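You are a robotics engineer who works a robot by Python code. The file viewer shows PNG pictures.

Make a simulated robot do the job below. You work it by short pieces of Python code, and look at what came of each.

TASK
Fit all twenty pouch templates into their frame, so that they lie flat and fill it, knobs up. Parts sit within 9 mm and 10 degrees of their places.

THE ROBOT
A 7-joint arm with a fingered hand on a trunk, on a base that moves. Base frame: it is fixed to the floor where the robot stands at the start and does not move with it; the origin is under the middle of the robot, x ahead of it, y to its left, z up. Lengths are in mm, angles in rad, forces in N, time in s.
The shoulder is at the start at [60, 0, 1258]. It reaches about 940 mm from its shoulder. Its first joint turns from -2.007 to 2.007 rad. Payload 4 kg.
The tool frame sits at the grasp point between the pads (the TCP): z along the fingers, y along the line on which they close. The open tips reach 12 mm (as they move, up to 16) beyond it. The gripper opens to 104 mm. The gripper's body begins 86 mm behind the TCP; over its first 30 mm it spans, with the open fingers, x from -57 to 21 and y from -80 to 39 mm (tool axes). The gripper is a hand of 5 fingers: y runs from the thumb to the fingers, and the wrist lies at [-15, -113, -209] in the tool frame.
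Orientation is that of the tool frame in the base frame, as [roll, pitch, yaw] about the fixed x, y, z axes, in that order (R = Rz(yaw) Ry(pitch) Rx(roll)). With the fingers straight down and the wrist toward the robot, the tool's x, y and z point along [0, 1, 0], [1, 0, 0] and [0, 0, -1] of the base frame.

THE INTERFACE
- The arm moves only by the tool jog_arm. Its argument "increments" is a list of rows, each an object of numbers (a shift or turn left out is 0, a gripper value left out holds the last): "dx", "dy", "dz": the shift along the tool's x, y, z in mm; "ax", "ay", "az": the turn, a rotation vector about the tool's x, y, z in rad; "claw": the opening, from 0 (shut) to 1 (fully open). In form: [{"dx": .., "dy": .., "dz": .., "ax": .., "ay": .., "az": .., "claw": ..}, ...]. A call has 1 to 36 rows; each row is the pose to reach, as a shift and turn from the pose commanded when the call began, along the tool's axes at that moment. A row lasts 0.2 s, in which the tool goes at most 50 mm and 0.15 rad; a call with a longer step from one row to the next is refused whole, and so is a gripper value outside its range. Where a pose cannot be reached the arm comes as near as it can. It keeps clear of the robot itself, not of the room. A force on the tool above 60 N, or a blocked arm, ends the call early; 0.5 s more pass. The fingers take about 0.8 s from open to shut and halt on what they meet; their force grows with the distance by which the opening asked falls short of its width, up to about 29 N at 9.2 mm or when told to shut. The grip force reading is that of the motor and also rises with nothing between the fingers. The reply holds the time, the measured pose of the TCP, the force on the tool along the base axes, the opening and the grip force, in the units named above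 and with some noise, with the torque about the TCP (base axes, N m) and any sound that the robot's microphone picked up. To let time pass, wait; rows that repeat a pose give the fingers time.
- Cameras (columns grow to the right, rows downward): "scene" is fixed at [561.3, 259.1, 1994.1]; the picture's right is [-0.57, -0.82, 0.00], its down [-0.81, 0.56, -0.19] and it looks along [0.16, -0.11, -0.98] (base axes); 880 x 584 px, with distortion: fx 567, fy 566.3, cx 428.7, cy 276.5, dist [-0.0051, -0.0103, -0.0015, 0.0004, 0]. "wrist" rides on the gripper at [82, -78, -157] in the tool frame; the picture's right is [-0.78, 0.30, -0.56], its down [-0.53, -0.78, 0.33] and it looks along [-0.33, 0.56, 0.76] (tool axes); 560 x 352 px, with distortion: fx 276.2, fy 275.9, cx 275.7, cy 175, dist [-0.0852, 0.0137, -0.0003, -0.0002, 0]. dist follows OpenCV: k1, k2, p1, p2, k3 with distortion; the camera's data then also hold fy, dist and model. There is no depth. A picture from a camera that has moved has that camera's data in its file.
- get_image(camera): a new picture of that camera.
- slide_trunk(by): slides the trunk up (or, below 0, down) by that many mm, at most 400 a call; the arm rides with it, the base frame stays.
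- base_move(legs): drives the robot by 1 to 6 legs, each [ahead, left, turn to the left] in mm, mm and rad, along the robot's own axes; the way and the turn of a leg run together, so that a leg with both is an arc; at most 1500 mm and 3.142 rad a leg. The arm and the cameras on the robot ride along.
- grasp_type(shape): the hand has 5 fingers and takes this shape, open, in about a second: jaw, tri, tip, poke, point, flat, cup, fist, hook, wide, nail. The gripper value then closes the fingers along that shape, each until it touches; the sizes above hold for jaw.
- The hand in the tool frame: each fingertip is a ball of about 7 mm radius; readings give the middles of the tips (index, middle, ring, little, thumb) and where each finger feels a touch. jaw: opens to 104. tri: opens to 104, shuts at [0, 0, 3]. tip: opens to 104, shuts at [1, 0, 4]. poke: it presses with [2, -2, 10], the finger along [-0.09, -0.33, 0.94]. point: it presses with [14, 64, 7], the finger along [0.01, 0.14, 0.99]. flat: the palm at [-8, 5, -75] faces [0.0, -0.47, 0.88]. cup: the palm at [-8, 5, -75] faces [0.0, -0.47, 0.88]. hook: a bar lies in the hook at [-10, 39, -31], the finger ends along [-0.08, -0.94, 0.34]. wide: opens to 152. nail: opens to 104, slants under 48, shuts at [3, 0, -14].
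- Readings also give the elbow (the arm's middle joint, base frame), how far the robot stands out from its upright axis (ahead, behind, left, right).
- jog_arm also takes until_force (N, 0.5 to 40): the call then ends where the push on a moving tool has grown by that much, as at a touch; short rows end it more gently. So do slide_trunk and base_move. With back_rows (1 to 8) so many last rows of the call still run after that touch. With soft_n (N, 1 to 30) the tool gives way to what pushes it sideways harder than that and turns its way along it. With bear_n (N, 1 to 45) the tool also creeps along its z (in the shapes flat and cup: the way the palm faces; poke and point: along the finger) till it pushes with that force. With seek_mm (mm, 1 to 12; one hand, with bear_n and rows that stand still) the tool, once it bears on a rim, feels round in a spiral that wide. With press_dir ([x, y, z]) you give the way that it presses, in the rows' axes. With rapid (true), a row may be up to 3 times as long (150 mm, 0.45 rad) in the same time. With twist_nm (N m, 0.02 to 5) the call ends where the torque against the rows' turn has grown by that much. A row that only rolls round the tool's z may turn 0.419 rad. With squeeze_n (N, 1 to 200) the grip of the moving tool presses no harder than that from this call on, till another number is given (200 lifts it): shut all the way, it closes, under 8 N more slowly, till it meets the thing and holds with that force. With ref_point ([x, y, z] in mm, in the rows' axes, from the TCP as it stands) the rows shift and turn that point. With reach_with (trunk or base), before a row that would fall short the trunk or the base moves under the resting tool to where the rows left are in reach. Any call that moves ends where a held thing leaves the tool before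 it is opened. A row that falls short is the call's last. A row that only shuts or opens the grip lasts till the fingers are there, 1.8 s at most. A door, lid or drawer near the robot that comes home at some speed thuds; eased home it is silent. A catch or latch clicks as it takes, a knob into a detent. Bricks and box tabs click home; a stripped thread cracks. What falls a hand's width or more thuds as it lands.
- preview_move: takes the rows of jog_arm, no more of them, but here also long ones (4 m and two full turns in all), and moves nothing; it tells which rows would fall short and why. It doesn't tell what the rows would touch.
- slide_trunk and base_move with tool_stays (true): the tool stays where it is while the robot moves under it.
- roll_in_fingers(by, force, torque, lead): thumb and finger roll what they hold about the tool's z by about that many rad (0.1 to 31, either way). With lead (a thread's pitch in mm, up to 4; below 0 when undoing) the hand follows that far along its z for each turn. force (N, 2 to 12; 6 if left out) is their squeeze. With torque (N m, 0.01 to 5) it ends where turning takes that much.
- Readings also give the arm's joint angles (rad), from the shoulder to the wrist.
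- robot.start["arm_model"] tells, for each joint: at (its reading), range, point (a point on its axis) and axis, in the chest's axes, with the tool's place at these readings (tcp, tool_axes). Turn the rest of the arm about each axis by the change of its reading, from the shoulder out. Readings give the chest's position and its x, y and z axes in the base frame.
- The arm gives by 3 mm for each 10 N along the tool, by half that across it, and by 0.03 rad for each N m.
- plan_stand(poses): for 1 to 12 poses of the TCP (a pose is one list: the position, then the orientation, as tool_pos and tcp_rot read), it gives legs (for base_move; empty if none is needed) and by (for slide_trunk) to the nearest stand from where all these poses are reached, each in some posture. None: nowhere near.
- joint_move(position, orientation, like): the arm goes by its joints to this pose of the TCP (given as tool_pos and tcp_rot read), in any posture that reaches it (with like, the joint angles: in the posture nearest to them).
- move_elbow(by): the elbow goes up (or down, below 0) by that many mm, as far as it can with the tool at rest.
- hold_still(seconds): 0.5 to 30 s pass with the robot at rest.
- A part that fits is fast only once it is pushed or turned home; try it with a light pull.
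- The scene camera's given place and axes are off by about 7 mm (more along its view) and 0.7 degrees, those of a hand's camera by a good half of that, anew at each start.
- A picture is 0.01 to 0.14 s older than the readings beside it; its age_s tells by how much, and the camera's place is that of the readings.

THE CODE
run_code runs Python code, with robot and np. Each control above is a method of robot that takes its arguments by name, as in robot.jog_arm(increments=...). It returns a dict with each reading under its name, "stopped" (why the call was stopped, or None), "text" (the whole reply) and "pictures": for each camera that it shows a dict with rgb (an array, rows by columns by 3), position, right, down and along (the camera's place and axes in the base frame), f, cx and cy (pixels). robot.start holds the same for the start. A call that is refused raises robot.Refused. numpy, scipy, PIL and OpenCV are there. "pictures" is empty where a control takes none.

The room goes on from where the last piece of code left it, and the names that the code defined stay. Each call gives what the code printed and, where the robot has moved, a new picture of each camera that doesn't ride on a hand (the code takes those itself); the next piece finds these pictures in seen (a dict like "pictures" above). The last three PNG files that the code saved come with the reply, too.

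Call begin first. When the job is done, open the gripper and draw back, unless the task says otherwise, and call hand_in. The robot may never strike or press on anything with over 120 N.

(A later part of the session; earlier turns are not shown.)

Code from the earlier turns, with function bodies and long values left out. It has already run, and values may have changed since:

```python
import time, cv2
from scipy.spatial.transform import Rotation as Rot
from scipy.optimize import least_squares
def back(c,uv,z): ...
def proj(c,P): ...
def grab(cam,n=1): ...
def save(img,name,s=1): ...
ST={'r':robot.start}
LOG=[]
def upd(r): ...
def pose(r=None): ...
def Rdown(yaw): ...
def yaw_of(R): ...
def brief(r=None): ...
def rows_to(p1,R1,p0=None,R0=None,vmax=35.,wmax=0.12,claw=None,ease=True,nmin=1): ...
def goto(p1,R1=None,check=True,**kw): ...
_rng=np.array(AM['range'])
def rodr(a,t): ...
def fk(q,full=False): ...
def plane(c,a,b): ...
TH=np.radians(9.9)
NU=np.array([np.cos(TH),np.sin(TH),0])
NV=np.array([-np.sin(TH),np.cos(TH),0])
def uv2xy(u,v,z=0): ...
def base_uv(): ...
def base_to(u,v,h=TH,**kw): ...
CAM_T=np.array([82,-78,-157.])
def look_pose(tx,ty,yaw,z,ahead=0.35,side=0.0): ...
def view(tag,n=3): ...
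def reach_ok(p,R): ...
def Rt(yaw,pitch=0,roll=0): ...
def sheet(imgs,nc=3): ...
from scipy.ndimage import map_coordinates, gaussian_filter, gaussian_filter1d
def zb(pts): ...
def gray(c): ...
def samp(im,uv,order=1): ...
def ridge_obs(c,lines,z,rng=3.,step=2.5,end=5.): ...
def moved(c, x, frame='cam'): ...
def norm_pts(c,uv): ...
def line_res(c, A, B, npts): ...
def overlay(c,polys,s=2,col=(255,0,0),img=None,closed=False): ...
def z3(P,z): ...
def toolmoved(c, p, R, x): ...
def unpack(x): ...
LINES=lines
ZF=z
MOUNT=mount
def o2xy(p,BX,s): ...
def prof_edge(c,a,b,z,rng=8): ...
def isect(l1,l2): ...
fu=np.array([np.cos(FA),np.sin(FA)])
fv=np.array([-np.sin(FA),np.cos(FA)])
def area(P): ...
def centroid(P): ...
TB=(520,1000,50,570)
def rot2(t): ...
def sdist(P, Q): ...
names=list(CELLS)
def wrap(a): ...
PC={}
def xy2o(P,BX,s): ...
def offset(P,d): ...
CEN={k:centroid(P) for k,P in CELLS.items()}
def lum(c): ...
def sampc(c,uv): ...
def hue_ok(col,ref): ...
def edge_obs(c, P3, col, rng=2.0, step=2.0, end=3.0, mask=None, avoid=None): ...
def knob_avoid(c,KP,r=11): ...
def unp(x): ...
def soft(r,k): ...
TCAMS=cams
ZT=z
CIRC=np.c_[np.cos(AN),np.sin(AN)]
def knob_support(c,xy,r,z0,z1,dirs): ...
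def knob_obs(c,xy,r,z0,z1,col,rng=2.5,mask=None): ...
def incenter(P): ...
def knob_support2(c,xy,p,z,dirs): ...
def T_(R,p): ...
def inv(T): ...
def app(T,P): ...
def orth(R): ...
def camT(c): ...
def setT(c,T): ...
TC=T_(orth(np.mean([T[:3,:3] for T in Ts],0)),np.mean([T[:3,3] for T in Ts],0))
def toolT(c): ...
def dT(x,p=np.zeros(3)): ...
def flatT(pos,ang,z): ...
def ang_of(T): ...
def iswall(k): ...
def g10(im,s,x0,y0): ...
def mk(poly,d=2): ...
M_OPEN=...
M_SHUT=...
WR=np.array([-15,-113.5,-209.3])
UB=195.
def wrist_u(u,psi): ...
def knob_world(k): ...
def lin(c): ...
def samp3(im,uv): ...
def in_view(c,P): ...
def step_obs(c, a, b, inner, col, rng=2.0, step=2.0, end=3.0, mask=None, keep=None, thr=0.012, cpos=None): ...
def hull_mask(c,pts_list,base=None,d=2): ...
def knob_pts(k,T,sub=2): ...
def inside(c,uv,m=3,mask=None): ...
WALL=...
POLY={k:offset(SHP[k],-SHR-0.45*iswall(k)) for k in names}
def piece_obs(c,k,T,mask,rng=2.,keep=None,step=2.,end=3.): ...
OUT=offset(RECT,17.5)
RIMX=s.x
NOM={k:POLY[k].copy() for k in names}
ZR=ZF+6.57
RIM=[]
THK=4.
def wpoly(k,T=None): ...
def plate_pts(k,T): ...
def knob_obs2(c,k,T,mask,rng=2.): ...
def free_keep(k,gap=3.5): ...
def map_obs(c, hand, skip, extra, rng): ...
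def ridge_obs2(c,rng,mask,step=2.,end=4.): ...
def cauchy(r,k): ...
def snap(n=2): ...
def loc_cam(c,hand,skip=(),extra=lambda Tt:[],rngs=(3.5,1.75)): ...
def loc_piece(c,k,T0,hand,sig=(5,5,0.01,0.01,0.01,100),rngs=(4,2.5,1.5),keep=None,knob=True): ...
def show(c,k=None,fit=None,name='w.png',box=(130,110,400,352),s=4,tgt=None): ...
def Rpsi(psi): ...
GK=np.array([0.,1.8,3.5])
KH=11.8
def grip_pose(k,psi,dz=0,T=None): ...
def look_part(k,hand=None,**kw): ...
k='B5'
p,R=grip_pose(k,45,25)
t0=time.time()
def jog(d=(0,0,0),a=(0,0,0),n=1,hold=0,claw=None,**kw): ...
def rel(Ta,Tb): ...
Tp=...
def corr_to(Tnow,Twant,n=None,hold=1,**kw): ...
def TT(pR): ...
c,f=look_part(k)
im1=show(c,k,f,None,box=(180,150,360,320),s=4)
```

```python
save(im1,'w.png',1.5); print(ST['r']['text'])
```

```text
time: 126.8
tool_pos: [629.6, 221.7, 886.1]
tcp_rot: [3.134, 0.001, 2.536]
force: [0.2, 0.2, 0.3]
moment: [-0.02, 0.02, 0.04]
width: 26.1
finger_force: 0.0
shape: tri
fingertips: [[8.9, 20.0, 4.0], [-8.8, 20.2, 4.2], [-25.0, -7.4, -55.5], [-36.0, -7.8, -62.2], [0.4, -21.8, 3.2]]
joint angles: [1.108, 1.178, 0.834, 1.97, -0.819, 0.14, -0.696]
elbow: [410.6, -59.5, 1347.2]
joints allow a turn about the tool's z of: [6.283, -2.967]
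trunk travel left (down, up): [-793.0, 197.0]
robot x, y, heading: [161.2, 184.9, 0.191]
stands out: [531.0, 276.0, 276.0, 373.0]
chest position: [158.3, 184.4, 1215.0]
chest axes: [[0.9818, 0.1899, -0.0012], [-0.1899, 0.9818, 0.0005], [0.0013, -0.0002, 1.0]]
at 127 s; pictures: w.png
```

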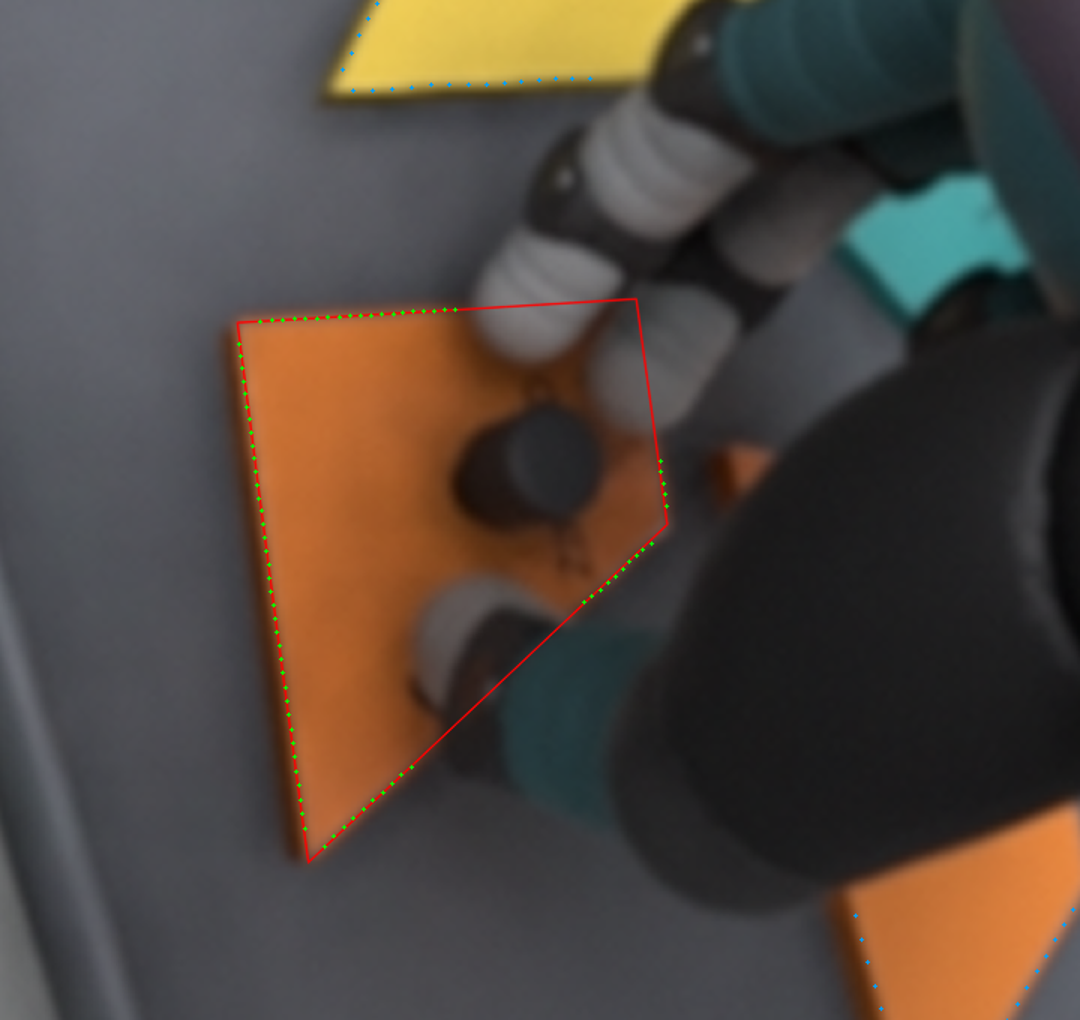

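```python
PC[k]['T']=f['T']
r=upd(robot.jog_arm(increments=[{'claw':0.0}]*3,squeeze_n=6)); print(r['text'])
SIG6=(3,3,2,60,60,100)
def rep(c,f,k):
    H=inv(toolT(c))@f['T']; T=f['T']
    print('cam',c['info'],'| n',f['n'],'mad',f['mad'],'knob in tool',app(H,np.r_[PC[k]['knob'],KH]),'ang in tool %.2f'%np.degrees(wrap(ang_of(T)-yaw_of(toolT(c)[:3,:3]))),'z %.2f'%app(T,np.r_[PC[k]['knob'],0])[2],'tilt',(T[:2,2]*1e3).round(0),'sd',f['sd'].round(1))
c,f=look_part(k,M_SHUT,sig=SIG6); rep(c,f,k); im1=show(c,k,f,None,box=(180,150,360,320),s=4)
H=inv(toolT(c))@f['T']
jog((0,0,-6),n=2,hold=1); brief()
def look_held(k,H,sig=SIG6,**kw):
    c=loc_cam(snap(),M_SHUT,(k,),lambda Tt:[plate_pts(k,Tt@H),knob_pts(k,Tt@H)]); f=loc_piece(c,k,toolT(c)@H,M_SHUT,sig=sig,**kw); return c,f
c,f=look_held(k,H); rep(c,f,k); im2=show(c,k,f,None,box=(180,150,360,320),s=4); print(ST['r']['fingertips'])
save(sheet([im1,im2],2),'w.png')
```

```text
time: 128.7
tool_pos: [630.0, 222.0, 886.0]
tcp_rot: [3.134, 0.001, 2.536]
force: [-0.6, 0.2, 0.3]
mean force: [-0.13, 0.18, -0.03]
moment: [-0.01, 0.02, 0.0]
width: 6.2
finger_force: 3.6
shape: tri
fingertips: [[8.6, 8.2, 3.8], [-9.1, 9.3, 4.3], [-25.6, -7.1, -60.8], [-35.9, -7.1, -66.7], [-0.4, -12.4, 3.0]]
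touch: [[4.5, 4.5, 3.5], [-5.1, 5.9, 3.9], -, -, [-0.3, -6.5, 2.9]]
joint angles: [1.107, 1.178, 0.833, 1.97, -0.817, 0.14, -0.696]
elbow: [412.9, -58.8, 1347.5]
joints allow a turn about the tool's z of: [6.283, -2.967]
trunk travel left (down, up): [-793.0, 197.0]
robot x, y, heading: [161.2, 184.9, 0.191]
stands out: [532.0, 276.0, 276.0, 373.0]
chest position: [158.3, 184.4, 1215.0]
chest axes: [[0.9818, 0.1899, -0.0012], [-0.1899, 0.9818, 0.0005], [0.0013, -0.0002, 1.0]]
cam (378, 0.08, array([ 0.2, -0.5, -0.2,  0.7, -0.1, -1.2])) | n [18 37 16  0] mad 0.05 knob in tool [-0.    0.42  2.73] ang in tool 120.59 z 871.27 tilt [-14.  22.] sd [ 0.4  0.1  0.5 22.1 29.7  9.5]
t 129.7 p [631.2 221.8 891.9] yaw 55.30 zax [    5.1     5.7 -1000. ] F [0.4, 1.0, 0.5] w 6.2 ff 4.4 stop None
cam (398, 0.09, array([ 0. , -0.2, -0.7,  0. , -0. , -0.6])) | n [18 37 17  0] mad 0.04 knob in tool [0.01 0.42 2.8 ] ang in tool 120.58 z 876.65 tilt [-7. 26.] sd [ 0.4  0.1  0.5 21.  27.9  9.3]
[[8.6, 8.2, 3.8], [-9.1, 9.3, 4.3], [-25.2, -5.6, -62.1], [-36.1, -6.0, -67.7], [-0.4, -12.4, 3.0]]
at 130 s; pictures: scene, w.png
```

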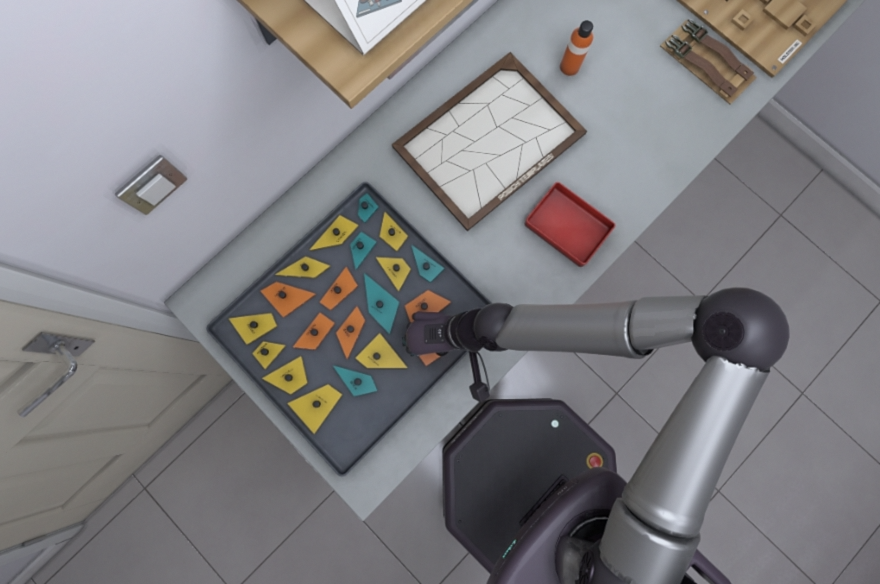

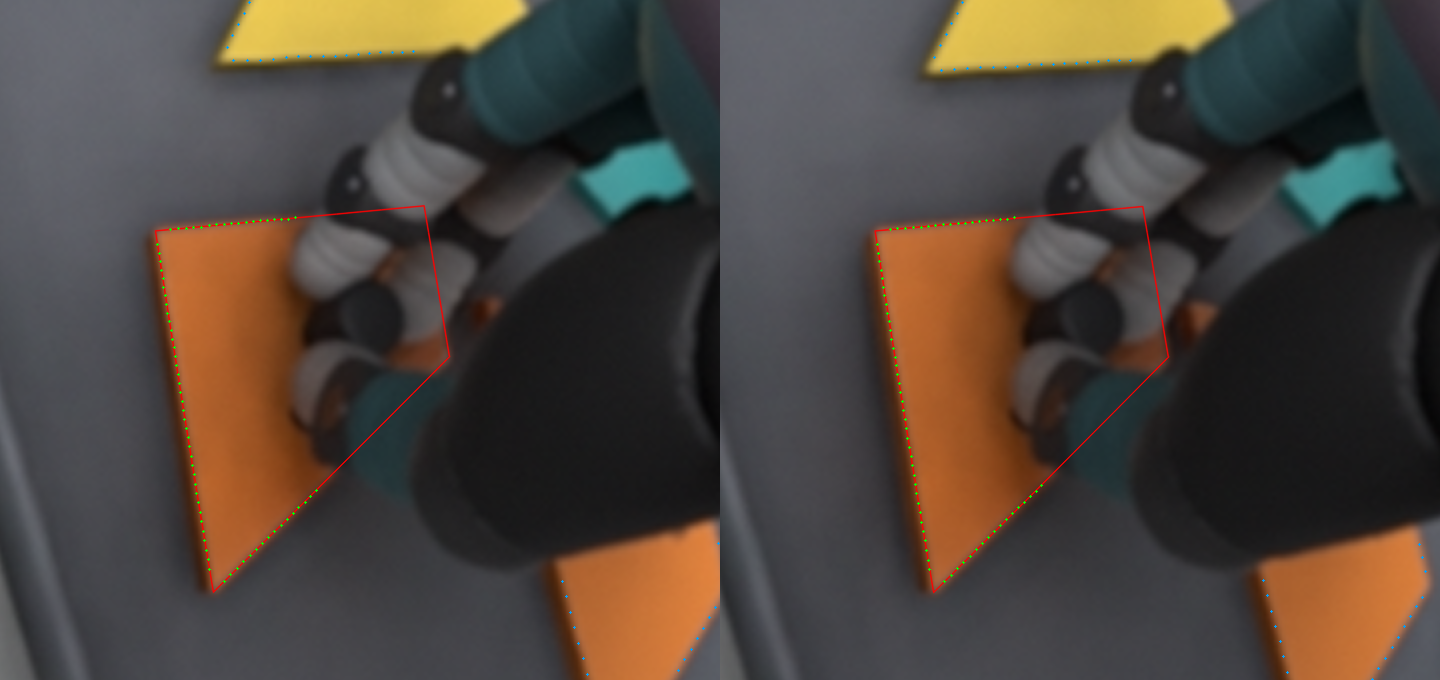

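```python
GK=np.array([0.,0.7,3.5])
TRAY=o2xy([(1320,45),(1515,1195),(250,1410),(45,265)],TB,3); TRAY=TRAY if area(TRAY)>0 else TRAY[::-1]; TRAYIN=offset(TRAY,-16)
def gap(P,Q):
    # separation of two convex ccw polygons along their edge normals (below 0: overlap)
    def one(P,Q):
        d=np.roll(P,-1,0)-P; n=np.c_[d[:,1],-d[:,0]]/np.linalg.norm(d,axis=1)[:,None]
        return ((Q[None]-P[:,None])*n[:,None]).sum(2).min(1).max()
    return max(one(P,Q),one(Q,P))
def free_spot(k,ang,near,margin=7):
    oth=[wpoly(j)[:,:2] for j in names if j!=k and PC[j]['where']=='tray']; P0=POLY[k]@rot2(ang).T
    g=np.array([(a,b) for a in np.arange(-300,301,5.) for b in np.arange(-300,301,5.)]); g=g[np.argsort(np.linalg.norm(g,axis=1))]
    for d in g:
        P=P0+near+d
        if sdist(TRAYIN,P).max()<-3 and all(gap(P,Q)>margin for Q in oth): return near+d
H=inv(toolT(c))@f['T']; PC[k]['where']='hand'
ang=wrap(ang_of(f['T'])-np.pi/2); sp=free_spot(k,ang,PC[k]['T'][:2,3]); print(sp)
def tool_for(Tp,H,level=False):
    return Tp@inv(H)
def pR(T): return T[:3,3],T[:3,:3]
jog((0,0,-40),n=3)
Tg=flatT(sp,ang,ZT)
def level(T,H,k):
    # tool pose with the fingers straight down that brings the held part's knob and turn to T
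    Tt=T@inv(H); R=Rdown(yaw_of(Tt[:3,:3])); kb=np.r_[PC[k]['knob'],0]; return T_(R,app(T,kb)-R@app(H,kb))
Tt=level(Tg,H,k); goto(Tt[:3,3]+[0,0,45],Tt[:3,:3]); goto(Tt[:3,3]+[0,0,6],Tt[:3,:3]); print(ST['r']['joint angles'])
c,f=look_held(k,H); rep(c,f,k); im1=show(c,k,f,None,box=(180,150,360,320),s=4)
r=jog((0,0,9),n=12,until_force=1.5); brief(); print(r['text'][:300])
c,f=look_held(k,H); rep(c,f,k)
r=upd(robot.hold_still(seconds=0.5)); print(r['mean force'] if 'mean force' in r else r['text'])
c,f=look_held(k,H); rep(c,f,k); im2=show(c,k,f,None,box=(180,150,360,320),s=4)
save(sheet([im1,im2],2),'w.png')
```

```text
[628.36 222.79]
[-0.103, 0.841, -0.059, 2.135, 1.033, -0.513, -0.202]
cam (561, 0.09, array([ 0.3,  0.3, -0. ,  0.7, -1.2, -0.3])) | n [16 37 16  0] mad 0.06 knob in tool [0.09 0.88 2.87] ang in tool 118.63 z 876.92 tilt [20. -8.] sd [ 0.1  0.4  0.5 30.8 22.8 10. ]
t 139.4 p [628.4 219.4 885. ] yaw -34.82 zax [   -1.8    -3.6 -1000. ] F [0.2, 0.5, 0.6] w 4.5 ff 6.1 stop stopped in row 11: the force on the tool changed by as much as was asked; the commanded pose now lies on the row's line, as far along as the tool got
time: 139.4
tool_pos: [628.4, 219.4, 885.0]
tcp_rot: [3.141, 0.004, 0.963]
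force: [0.2, 0.5, 0.6]
moment: [-0.02, 0.01, -0.05]
width: 4.5
finger_force: 6.1
shape: tri
fingertips: [[8.2, 7.2, 4.2], [-9.2, 7.9, 4.3], [-25.1, -4.5, -64.4], [-36.9, -6.0, -71.3], [-0.4, -12.1, 3.1]]
touch: [[5.2, 4.3, 3.
cam (535, 0.09, array([ 0.4,  0.1, -0.3,  1.1, -1.3,  0.3])) | n [14 37 16  0] mad 0.04 knob in tool [-0.01  0.88  2.83] ang in tool 118.70 z 871.04 tilt [11. 10.] sd [ 0.2  0.4  0.5 32.8 25.5 11.3]
[-0.22, 0.19, 0.02]
cam (539, 0.08, array([ 0.4,  0.1, -0.2,  1. , -1.5,  0.5])) | n [14 37 16  0] mad 0.05 knob in tool [-0.06  0.87  2.94] ang in tool 118.76 z 871.13 tilt [8. 4.] sd [ 0.2  0.4  0.5 32.6 25.3 11.3]
at 140 s; pictures: scene, w.png
```

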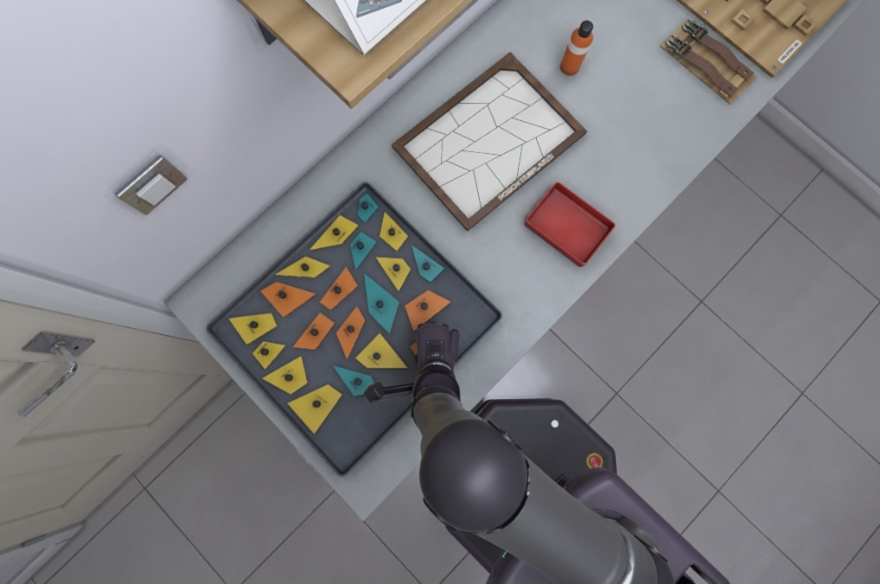

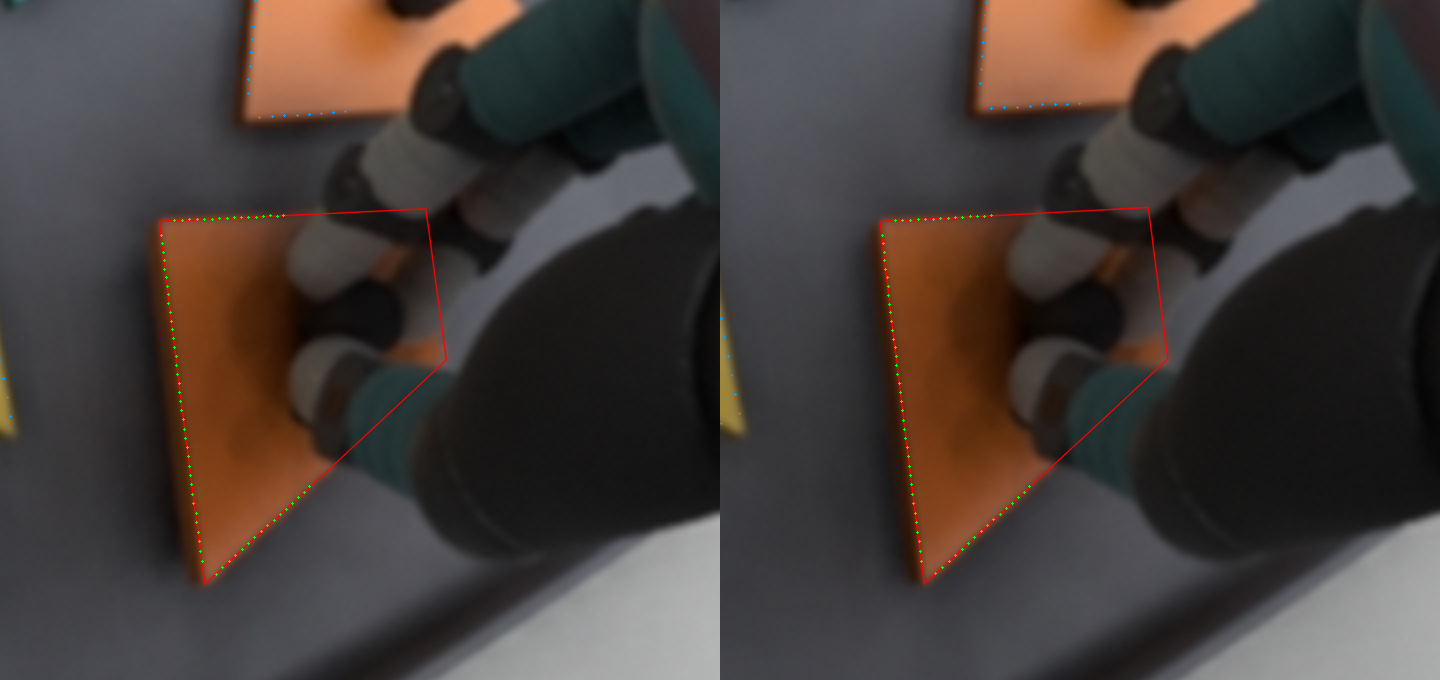

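```python
FLAT=(5,5,0.01,0.01,0.01,100)
def flatten(T,z): return flatT(T[:2,3],ang_of(T),z)
f0=loc_piece(c,k,flatten(f['T'],ZT),M_SHUT,sig=FLAT); print(f0['mad'],f0['em'],f0['x'])
PC[k]['T']=f0['T']; PC[k]['where']='tray'
rows=[{'claw':x} for x in [0.05,0.08,0.11,0.14,0.18,0.23,0.23]]
r=upd(robot.jog_arm(increments=rows)); brief(); print(r['fingertips'])
c,f=look_part(k); print('shift on release (tool axes)',toolT(c)[:3,:3].T@f['x'][:3],f['x'][5],f['mad'],f['n']); im1=show(c,k,f,None,box=(180,150,360,320),s=4); PC[k]['T']=f['T']
jog((0,0,-30),n=4,hold=1)
c,f=look_part(k); print('after lift',f['x'],f['mad'],f['n']); im2=show(c,k,f,None,box=(180,150,360,320),s=4); PC[k]['T']=f['T']
save(sheet([im1,im2],2),'w.png')
```

```text
0.05 [0.04, 0.02, 0.05, None] [ 0.05 -0.14  0.    0.   -0.    4.01]
t 142.1 p [628.5 219.4 885.2] yaw -34.82 zax [   -1.8    -3.6 -1000. ] F [-0.2, -0.1, 0.4] w 23.6 ff 0.1 stop None
[[8.8, 18.8, 3.7], [-8.9, 19.1, 3.7], [-24.5, -7.1, -55.0], [-36.0, -7.7, -61.6], [0.4, -20.5, 2.0]]
shift on release (tool axes) [ 0.11 -0.23 -0.  ] 0.4469277905648757 0.08 [15 37 18  2]
after lift [ 0.08 -0.12 -0.   -0.    0.    1.03] 0.07 [32 37 20 16]
at 143 s; pictures: scene, w.png
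```

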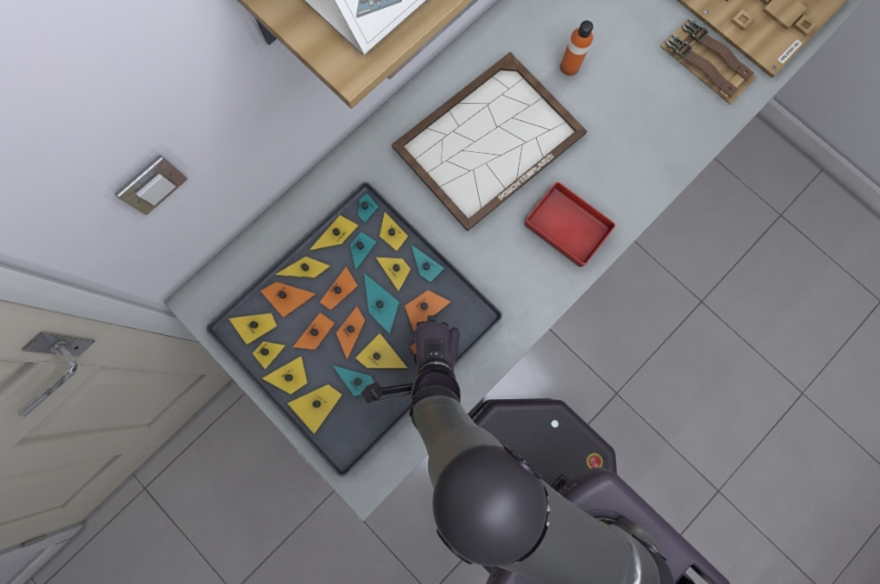

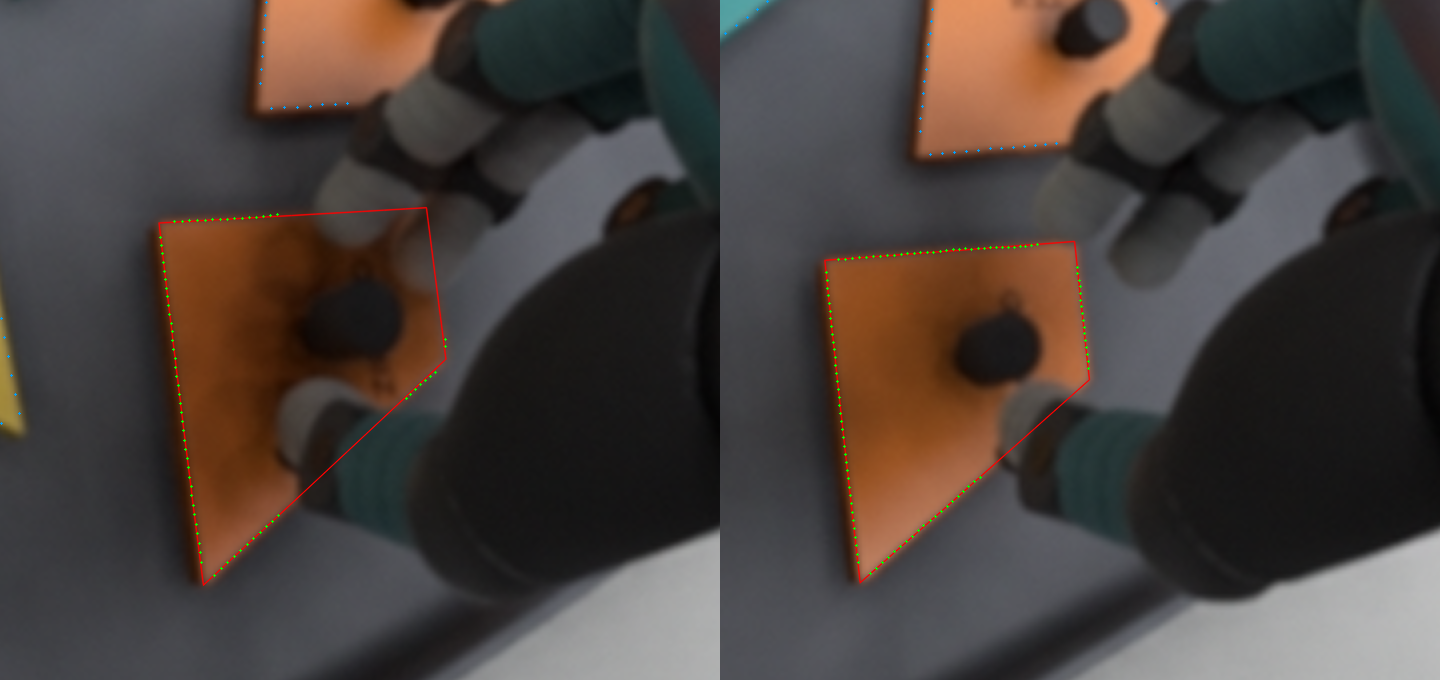

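```python
OPEN=0.24; ZTRAV=955.
def kb(k,h=0.): return np.r_[PC[k]['knob'],h]
def psi_now(): return np.degrees(wrap(yaw_of(pose()[1])-TH))
def watch():
    r=ST['r']
    assert r['elbow'][2]>1180,('elbow low',r['elbow'])
    if 'sound' in r['text'] or 'heard' in r['text']: print('SOUND:',r['text'])
def travel(p,psi,vb=None):
    # up to the travel height, along the table by the base, then over the place p
    p0,R0=pose()
    if p0[2]<ZTRAV-8: goto([p0[0],p0[1],ZTRAV],R0,vmax=20)
    R=Rpsi(psi); w=p+R@WR
    vb=np.clip(0.7*(w@NV)+0.3*(p@NV),-370,300) if vb is None else vb
    ub,v0,h=base_uv()
    if abs(vb-v0)>70:
        p0,R0=pose(); dv=np.clip(p@NV-vb,-60,60); q=uv2xy(min(p@NU,880),v0+dv,ZTRAV)
        goto(q,R,vmax=30,wmax=0.11); watch()
        base_to(UB,vb); watch()
        assert base_uv()[0]<215,base_uv()
    q=np.r_[p[:2],ZTRAV]; assert reach_ok(q,R)
    goto(q,R,vmax=30,wmax=0.11); watch()
def held_ok():
    r=ST['r']; return r['finger_force']>2 and 2<r['width']<10
def pick(k,psi,verbose=False):
    assert abs(ST['r']['width']-24.5)<4,ST['r']['width']
    p,R=grip_pose(k,psi); travel(p,psi)
    goto(p+[0,0,22],R,vmax=15); watch()
    c,f=look_part(k); assert f['mad']<0.25 and f['n'].sum()>35,(f['mad'],f['n']); PC[k]['T']=f['T']
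    if np.linalg.norm(f['x'][:2])>0.7: print('part was off by',f['x'])
    return grip(k,psi,c)
def grip(k,psi,c,keep=None):
    r=corr_to(toolT(c),TT(grip_pose(k,psi)),until_force=3.); assert not r['stopped'],r['text']
    for i in range(3):
        c,f=look_part(k,keep=keep,rngs=(2,1.5)); e=app(inv(toolT(c))@f['T'],kb(k,KH))-GK
        if np.abs(e[:2]).max()<0.55 and abs(e[2])<0.8 or i==2: break
        jog(e,hold=1)
    PC[k]['T']=f['T']; H0=inv(toolT(c))@f['T']
    r=upd(robot.jog_arm(increments=[{'claw':0.0}]*3,squeeze_n=6)); upd(robot.hold_still(seconds=3.))
    assert held_ok(),ST['r']['text']
    PC[k]['from']=PC[k]['where']; PC[k]['where']='hand'
    jog((0,0,-4 if keep is None else -0.6),n=2,hold=1)
    c,f=look_held(k,H0,sig=(3,3,0.7,20,20,100),keep=keep); H=inv(toolT(c))@f['T']; PC[k]['H']=H
    print('picked',k,'pre',e,'w',ST['r']['width'],'ff',ST['r']['finger_force'],'in-hand change',rel(H0,H).round(1),'n',f['n'],'mad',f['mad'])
    ST['im']=show(c,k,f,None,box=(170,140,370,330),s=3)
    return H
def release(k,T,where):
    PC[k]['T']=T; PC[k]['where']=where
    upd(robot.jog_arm(increments=[{'claw':x} for x in [0.05,0.08,0.11,0.14,0.18,OPEN,OPEN]]))
    assert ST['r']['width']>20,ST['r']['text']
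    jog((0,0,-24),n=4,hold=1)
    c,f=look_part(k,rngs=(3,1.5),keep=None if where=='tray' else free_keep(k,2.0))
    PC[k]['T']=f['T']; return c,f
def restage(k,psi0,psi1,near=None):
    p0=PC[k]['T'][:2,3].copy(); H=pick(k,psi0)
    ang=wrap(ang_of(PC[k]['T'])+np.radians(psi1-psi0)); sp=free_spot(k,ang,p0 if near is None else np.array(near,float))
    Tt=level(flatT(sp,ang,ZT),H,k); travel(Tt[:3,3],psi1,vb=base_uv()[1] if np.linalg.norm(sp-p0)<200 else None)
    goto(Tt[:3,3]+[0,0,24],Tt[:3,:3],vmax=15)
    c,f=look_held(k,H,sig=(1.5,1.5,0.5,15,15,60)); assert f['mad']<0.3; H=inv(toolT(c))@f['T']
    Tt=level(flatT(sp,ang,ZT+3),H,k); r=corr_to(toolT(c),Tt,until_force=3.); assert not r['stopped'],r['text']
    r=jog((0,0,6),n=8,until_force=1.5)
    c,f=look_held(k,H,sig=(1.5,1.5,0.5,15,15,60)); z=app(f['T'],kb(k))[2]; assert abs(z-ZT)<1.3,z
    c,f=release(k,flatten(f['T'],ZT),'tray'); print('restaged',k,f['T'][:2,3],'ang %.1f'%np.degrees(ang_of(f['T'])),f['mad'],f['n'])
    return c,f
c,f=restage('A1',-45,50); show(c,'A1',f,box=(0,0,400,352),s=2)
```

```text
picked A1 pre [ 0.01 -0.22 -0.14] w 5.5 ff 6.1 in-hand change [ -0.3   0.9   0.1  -2.6   0.1 -22.1] n [27  5  0 29] mad 0.07
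restaged A1 [783.8  386.25] ang -71.5 0.07 [27 18  9 46]
at 174 s; pictures: scene, w.png
```

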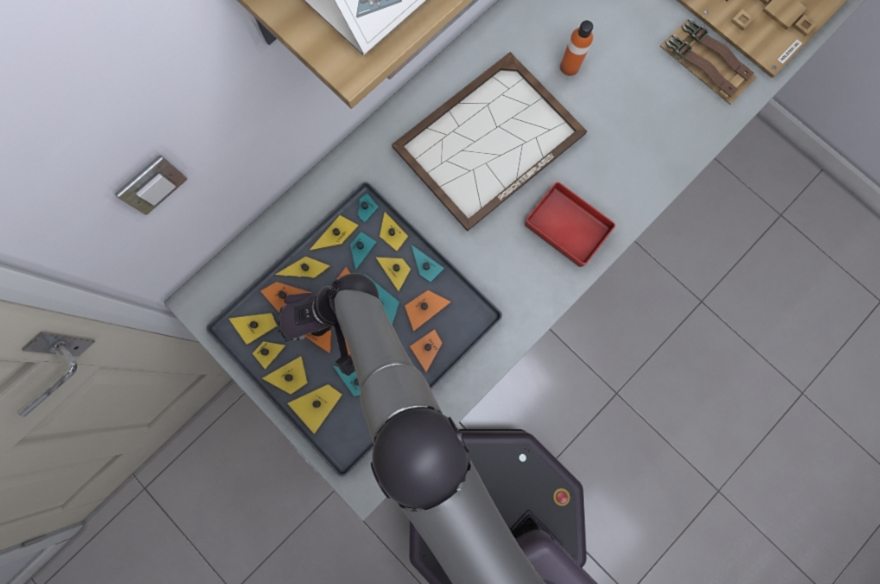

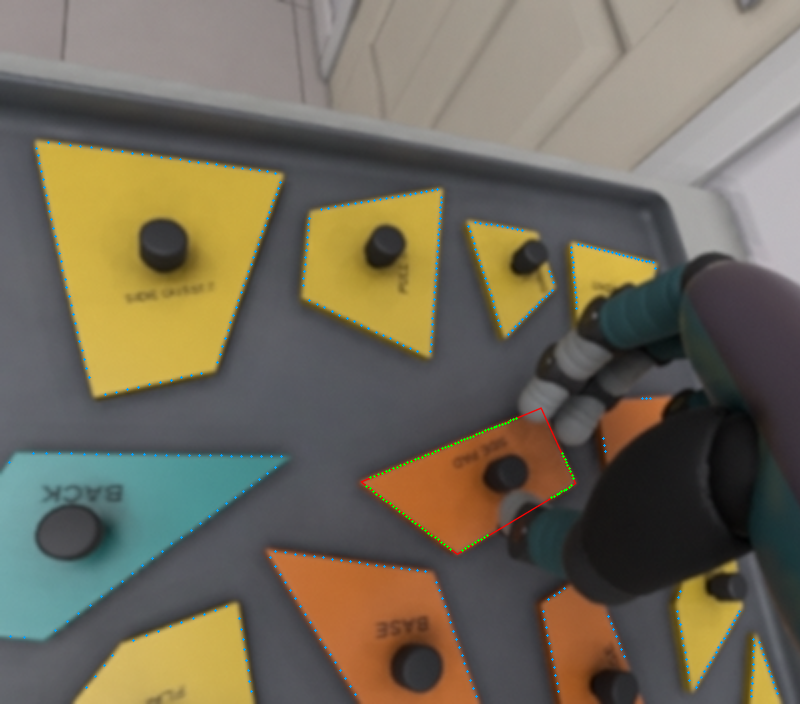

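```python
from scipy.optimize import minimize
BIG={k:offset(POLY[k],np.maximum(0,[( (NOM[k][i]-POLY[k][i])@(lambda d:np.array([d[1],-d[0]])/np.linalg.norm(d))(POLY[k][(i+1)%len(POLY[k])]-POLY[k][i])) for i in range(len(POLY[k]))])*0.5) for k in names}
def bpoly(k,T): return app(T,z3(BIG[k],0))[:,:2]
_we=np.roll(WALL,-1,0)-WALL; WN=np.c_[_we[:,1],-_we[:,0]]/np.linalg.norm(_we,axis=1)[:,None]; WC=(WALL*WN).sum(1)
def gaps(k,T,lim=8):
    P=bpoly(k,T); g={}
    for i,v in enumerate(WC-(P@WN.T).max(0)):
        if v<lim: g['w%d'%i]=v
    for j in names:
        if j!=k and PC[j]['where']=='frame' and np.linalg.norm(CEN[j]-CEN[k])<130:
            v=gap(P,bpoly(j,PC[j]['T']))
            if v<lim: g[j]=v
    return g
def fg(g): return {a:round(float(b),2) for a,b in g.items()}
DU={'A':0.4,'B':1.0,'C':1.6,'D':0.8}; DV={'D1':0.4,'D2':1.0,'D3':1.6,'D5':-0.4,'D4':0.6}
def target(k,gmin=0.7):
    want=CEN[k]+fu*DU[k[0]]+fv*DV.get(k,0); Tf=lambda x:flatT(want+x[:2],x[2]/40,ZF+THK)
    cost=lambda x:x[0]**2+x[1]**2+2*x[2]**2+60*sum(max(0,gmin-v)**2 for v in gaps(k,Tf(x)).values())
    return Tf(minimize(cost,np.zeros(3),method='Nelder-Mead',options=dict(initial_simplex=np.r_[np.zeros((1,3)),0.5*np.eye(3)],xatol=0.02,fatol=0.002)).x)
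def entry(k,Tg,cap=2.6):
    Tf=lambda x:T_(Tg[:3,:3],Tg[:3,3]+[x[0],x[1],0])
    cost=lambda x:0.012*(x@x)+sum(max(0,cap-v)**2 for v in gaps(k,Tf(x)).values())
    return Tf(minimize(cost,np.zeros(2),method='Nelder-Mead',options=dict(initial_simplex=np.r_[np.zeros((1,2)),1.0*np.eye(2)],xatol=0.02,fatol=0.001)).x)
def atz(T,z): T=T.copy(); T[2,3]=z; return T
def err(k,T,Tg): return np.r_[(app(Tg,kb(k))-app(T,kb(k))),wrap(ang_of(Tg)-ang_of(T))*1e3]
def verr(k,T,Tg): return np.linalg.norm(bpoly(k,T)-bpoly(k,Tg),axis=1).max()
def step_part(k,c,e,n=None,hold=2,**kw):
    # shift the held part by e[:3] (base axes) and turn it by e[3] mrad about its knob
    Tt=toolT(c); return corr_to(Tt,dT([e[0],e[1],e[2],0,0,e[3]],app(Tt@PC[k]['H'],kb(k)))@Tt,n,hold,**kw)
def hover(k):
    H=PC[k]['H']; Tg=target(k); Te=entry(k,Tg); PC[k]['Tg']=Tg; PC[k]['Te']=Te
    print('target',k,Tg[:2,3]-CEN[k],'%.2f deg'%np.degrees(ang_of(Tg)),fg(gaps(k,Tg)),'entry',Te[:2,3]-Tg[:2,3],fg(gaps(k,Te)))
    Tt=level(Te,H,k); psi=np.degrees(wrap(yaw_of(Tt[:3,:3])-TH)); print('psi',round(psi))
    travel(Tt[:3,3],psi); goto(Tt[:3,3]+[0,0,32],Tt[:3,:3],vmax=15); assert held_ok(),ST['r']['text']
    c,f=look_held(k,H,sig=(1.5,1.5,0.3,10,10,60),rngs=(3,1.5)); rep(c,f,k); PC[k]['H']=H=inv(toolT(c))@f['T']
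    return c,f
k='A1'; pick(k,-55); c,f=hover(k); print(ST['r']['joint angles'],base_uv()); show(c,k,f,box=(0,0,400,352),s=3,tgt=PC[k]['Tg'])
```

```text
picked A1 pre [-0.14  0.13  0.11] w 7.0 ff 4.7 in-hand change [  -1.3   -0.2   -0.4   -7.6   13.9 -178.3] n [11  8 22 43] mad 0.06
target A1 [0.4  0.04] 0.00 deg {'w3': 0.89, 'w4': 1.21} entry [-1.57 -1.52] {'w3': 2.59, 'w4': 2.58}
psi 27
would fall short: row 3, 4, 5 (row 3: joint 7 at its end (1 is at the shoulder); short by 13.0 mm and 0.0 rad; another posture of the arm reaches the last pose; with reach_with the robot looks for a place from which the rows are in reach)
fingertips at the last pose, as now bent (base frame): [[991.0, -12.0, 952.0], [1001.0, -27.0, 952.0], [1001.0, -47.0, 1018.0], [1007.0, -58.0, 1023.0], [978.0, -32.0, 953.0]]
Traceback (most recent call last):
  File "code38", line 38, in <module>
    k='A1'; pick(k,-55); c,f=hover(k); print(ST['r']['joint angles'],base_uv()); show(c,k,f,box=(0,0,400,352),s=3,tgt=PC[k]['Tg'])
                             ~~~~~^^^
  File "code38", line 35, in hover
    travel(Tt[:3,3],psi); goto(Tt[:3,3]+[0,0,32],Tt[:3,:3],vmax=15); assert held_ok(),ST['r']['text']
    ~~~~~~^^^^^^^^^^^^^^
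  File "code37", line 21, in travel
    q=np.r_[p[:2],ZTRAV]; assert reach_ok(q,R)
                                 ~~~~~~~~^^^^^
AssertionError
at 199 s; pictures: scene
```

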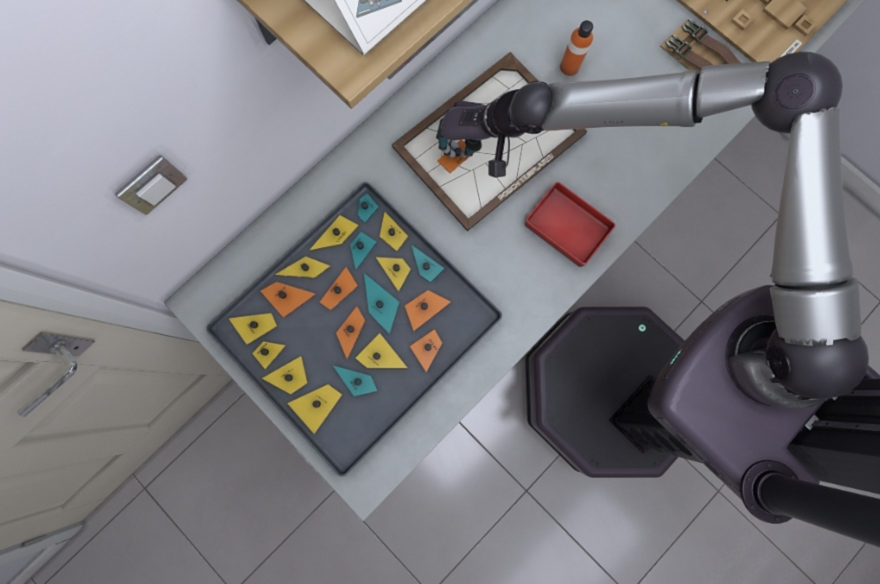

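```python
print(ST['r']['text'])
for r in LOG[-22:]: print(r['time'],r['joint angles'],r['width'],r['finger_force'],r['fingertips'][0],r['fingertips'][1],r['fingertips'][4])
c,f=look_held(k,PC[k]['H'],sig=(1.5,1.5,0.5,20,20,60)); rep(c,f,k)
save(sheet([ST['im'],show(c,k,f,None,box=(170,140,370,330),s=3)],2),'w.png',1.3)
```

```text
time: 198.6
tool_pos: [906.3, -43.9, 954.9]
tcp_rot: [3.137, -0.003, 2.218]
force: [-0.7, -0.4, 1.0]
moment: [0.0, 0.05, 0.05]
width: 8.6
finger_force: 4.4
shape: tri
fingertips: [[9.2, 7.7, 3.1], [-9.5, 6.8, 2.7], [-24.9, -4.7, -63.6], [-37.3, -5.7, -68.4], [1.2, -13.7, 2.3]]
touch: [[4.9, 4.4, 3.9], [-5.6, 4.3, 3.0], -, -, [1.1, -7.8, 2.8]]
joint angles: [0.602, 1.225, 0.948, 1.4, 1.963, -0.419, -2.967]
elbow: [594.8, -332.4, 1333.2]
trunk travel left (down, up): [-795.0, 195.0]
robot x, y, heading: [233.4, -201.4, 0.172]
stands out: [741.0, 276.0, 276.0, 276.0]
chest position: [235.4, -204.9, 1215.2]
chest axes: [[0.9844, 0.1759, -0.0021], [-0.1759, 0.9844, -0.0008], [0.0019, 0.0011, 1.0]]
155.1 [-0.079, 1.04, -0.059, 1.524, 1.833, -0.429, -1.114] 5.7 4.3 [8.8, 8.5, 4.8] [-9.5, 9.9, 3.8] [-0.2, -12.1, 2.7]
158.1 [-0.079, 1.04, -0.059, 1.524, 1.833, -0.429, -1.114] 5.5 5.2 [8.8, 8.5, 4.8] [-9.5, 9.9, 3.8] [-0.2, -12.1, 2.7]
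158.9 [-0.077, 1.03, -0.056, 1.531, 1.836, -0.433, -1.121] 5.5 6.1 [8.8, 8.5, 4.8] [-9.5, 9.9, 3.8] [-0.2, -12.1, 2.7]
160.7 [-0.003, 0.878, 0.047, 1.576, 1.936, -0.522, -1.3] 5.5 5.4 [8.8, 8.5, 4.8] [-9.5, 9.9, 3.8] [-0.2, -12.1, 2.7]
164.8 [0.23, 0.983, -0.073, 1.351, 1.005, 0.782, -1.866] 4.8 4.7 [8.6, 8.1, 5.0] [-9.5, 9.9, 3.8] [-0.8, -10.7, 2.2]
166.4 [0.244, 1.084, -0.052, 1.314, 1.031, 0.757, -1.95] 6.8 4.4 [9.0, 8.1, 4.0] [-9.5, 9.9, 3.8] [-0.8, -10.7, 2.2]
167.8 [0.26, 1.134, -0.03, 1.288, 1.037, 0.742, -1.995] 6.8 4.2 [9.0, 8.1, 4.0] [-9.5, 9.9, 3.8] [-0.8, -10.7, 2.2]
169.4 [0.262, 1.14, -0.028, 1.286, 1.037, 0.738, -1.995] 4.5 4.8 [8.9, 8.4, 5.6] [-9.5, 9.9, 3.8] [0.9, -12.0, 2.9]
172.8 [0.26, 1.138, -0.028, 1.286, 1.037, 0.738, -1.995] 26.7 0.1 [8.4, 18.6, 3.7] [-9.4, 19.8, 3.9] [0.6, -20.3, 2.4]
174.2 [0.255, 1.086, -0.037, 1.309, 1.018, 0.757, -1.962] 26.8 0.0 [8.4, 18.6, 3.7] [-9.4, 19.8, 3.9] [0.6, -20.3, 2.4]
175.6 [0.241, 0.991, -0.054, 1.337, 0.976, 0.801, -1.888] 26.8 0.1 [8.4, 18.6, 3.7] [-9.4, 19.8, 3.9] [0.6, -20.3, 2.4]
180.2 [0.077, 0.923, 0.211, 1.506, 1.906, -0.742, -1.185] 26.8 0.0 [8.4, 18.6, 3.7] [-9.4, 19.8, 3.9] [0.6, -20.3, 2.4]
181.9 [0.051, 1.028, 0.175, 1.473, 1.836, -0.702, -1.086] 26.8 0.1 [8.4, 18.6, 3.7] [-9.4, 19.8, 3.9] [0.6, -20.3, 2.4]
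183.3 [0.049, 1.075, 0.164, 1.457, 1.808, -0.677, -1.059] 26.8 0.1 [8.4, 18.6, 3.7] [-9.4, 19.8, 3.9] [0.6, -20.3, 2.4]
183.7 [0.049, 1.075, 0.164, 1.457, 1.808, -0.675, -1.059] 26.8 0.1 [8.4, 18.6, 3.7] [-9.4, 19.8, 3.9] [0.6, -20.3, 2.4]
184.2 [0.049, 1.075, 0.166, 1.454, 1.81, -0.679, -1.063] 26.8 0.0 [8.4, 18.6, 3.7] [-9.4, 19.8, 3.9] [0.6, -20.3, 2.4]
186.3 [0.049, 1.077, 0.166, 1.454, 1.81, -0.679, -1.063] 7.6 4.1 [7.9, 7.8, 2.4] [-7.9, 7.9, 4.2] [0.6, -13.7, 2.8]
189.3 [0.049, 1.075, 0.166, 1.454, 1.81, -0.679, -1.065] 6.6 4.5 [7.9, 7.8, 2.4] [-7.9, 7.9, 4.2] [0.6, -13.7, 2.8]
190.1 [0.052, 1.07, 0.169, 1.456, 1.813, -0.682, -1.072] 7.0 4.7 [8.7, 8.6, 4.0] [-8.5, 8.1, 3.7] [2.8, -13.1, 3.1]
191.8 [0.098, 0.929, 0.241, 1.497, 1.899, -0.754, -1.201] 8.6 3.7 [9.2, 7.7, 3.1] [-9.5, 6.8, 2.7] [1.2, -13.7, 2.3]
195.4 [0.602, 1.225, 0.948, 1.4, 1.963, -0.419, -2.969] 8.6 3.8 [9.2, 7.7, 3.1] [-9.5, 6.8, 2.7] [1.2, -13.7, 2.3]
198.6 [0.602, 1.225, 0.948, 1.4, 1.963, -0.419, -2.967] 8.6 4.4 [9.2, 7.7, 3.1] [-9.5, 6.8, 2.7] [1.2, -13.7, 2.3]
cam (618, 0.12, array([-0.2, -1. , -0.3,  1.2,  1.6,  1.1])) | n [10  9 22 49] mad 0.16 knob in tool [0.03 0.24 3.95] ang in tool -34.42 z 938.86 tilt [62.  8.] sd [ 0.2  0.1  0.4 10.8 10.5  7. ]
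at 199 s; pictures: w.png
```

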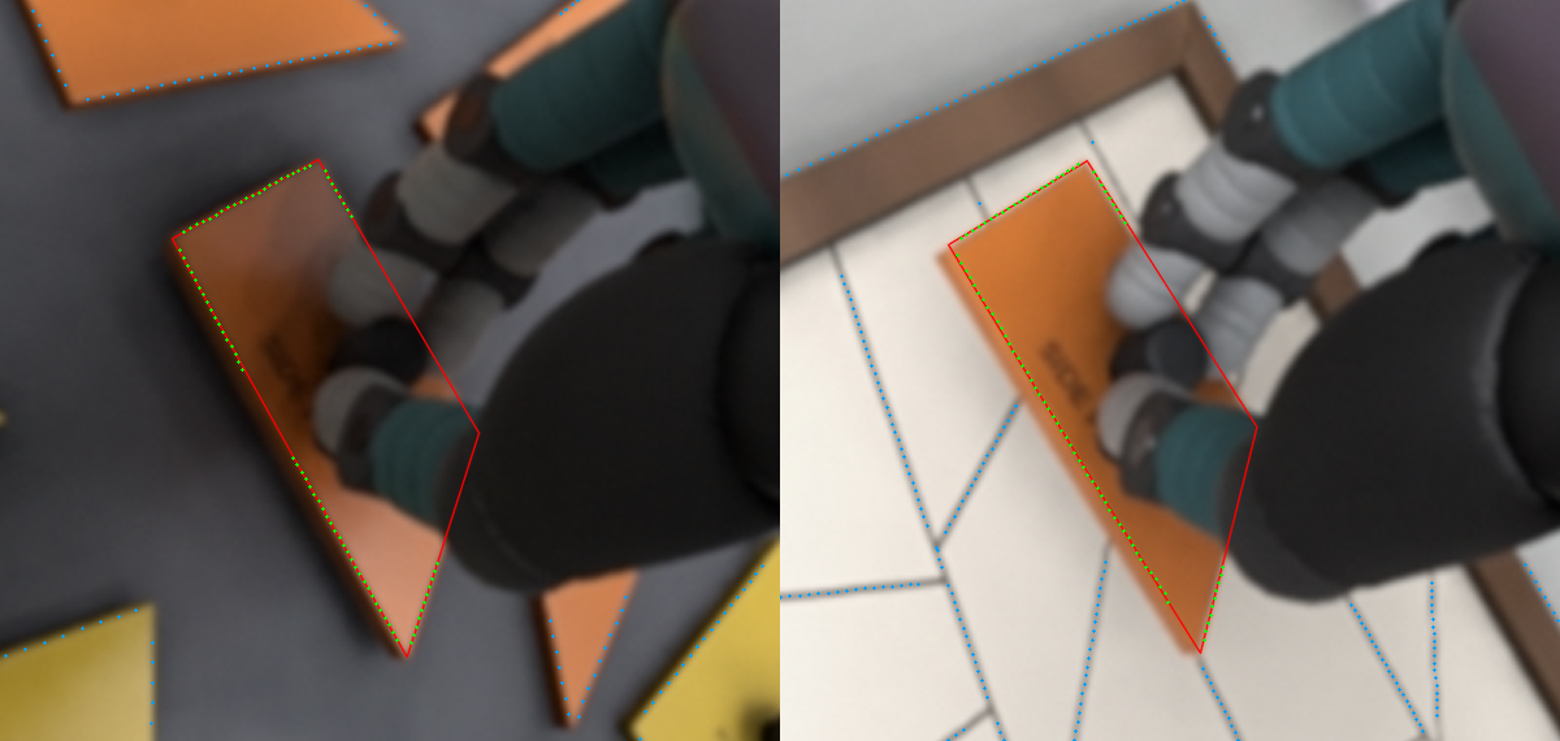

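```python
def chestT(): r=ST['r']; return T_(orth(np.array(r['chest axes']).T),r['chest position'])
def ik(p,R,q0,w=0.5):
    Tc=inv(chestT())@T_(R,p); q0=np.array(q0,float)
    f=lambda q:np.r_[fk(q)[0]-Tc[:3,3],Rot.from_matrix(fk(q)[1].T@Tc[:3,:3]).as_rotvec()*300,w*(q-q0)]
    s=least_squares(f,np.clip(q0,_rng[:,0]+.01,_rng[:,1]-.01),bounds=(_rng[:,0],_rng[:,1])); return s.x,np.linalg.norm(s.fun[:6])
p1=np.array([830,-100,1040.]); R1=Rpsi(10)
if reach_ok(p1,R1): goto(p1,R1,vmax=25)
q=np.array(ST['r']['joint angles']); print(q)
q2=q.copy(); q2[4]-=np.pi; q2[5]*=-1; q2[6]+=np.pi
q2,e=ik(*pose(),q2); print(q2,e)
for t in np.linspace(0,1,9):
    p,R=fk(q+(q2-q)*t); T=chestT()@T_(R,p); print(T[:3,3].round(),T[:3,2].round(2),app(T,CAM_T).round())
```

```text
[ 0.67  0.75  0.78  1.8   1.91 -0.29 -2.39]
[ 0.66  0.75  0.78  1.79 -1.23  0.29  0.75] 2.749851821812882e-05
[ 829. -102. 1039.] [ 0.  0. -1.] [ 727.  -51. 1196.]
[ 852.  -93. 1055.] [ 0.11  0.05 -0.99] [ 734.  -49. 1202.]
[ 862.  -76. 1068.] [ 0.18  0.12 -0.98] [ 733.  -46. 1209.]
[ 859.  -58. 1075.] [ 0.18  0.19 -0.97] [ 728.  -43. 1216.]
[ 847.  -46. 1074.] [ 0.13  0.23 -0.96] [ 720.  -42. 1220.]
[ 833.  -44. 1065.] [ 0.06  0.22 -0.97] [ 715.  -43. 1219.]
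[ 822.  -55. 1053.] [ 0.    0.17 -0.99] [ 714.  -44. 1214.]
[ 820.  -75. 1043.] [-0.02  0.09 -1.  ] [ 718.  -47. 1205.]
[ 830. -101. 1040.] [ 0.  0. -1.] [ 728.  -51. 1196.]
at 201 s; pictures: scene
```

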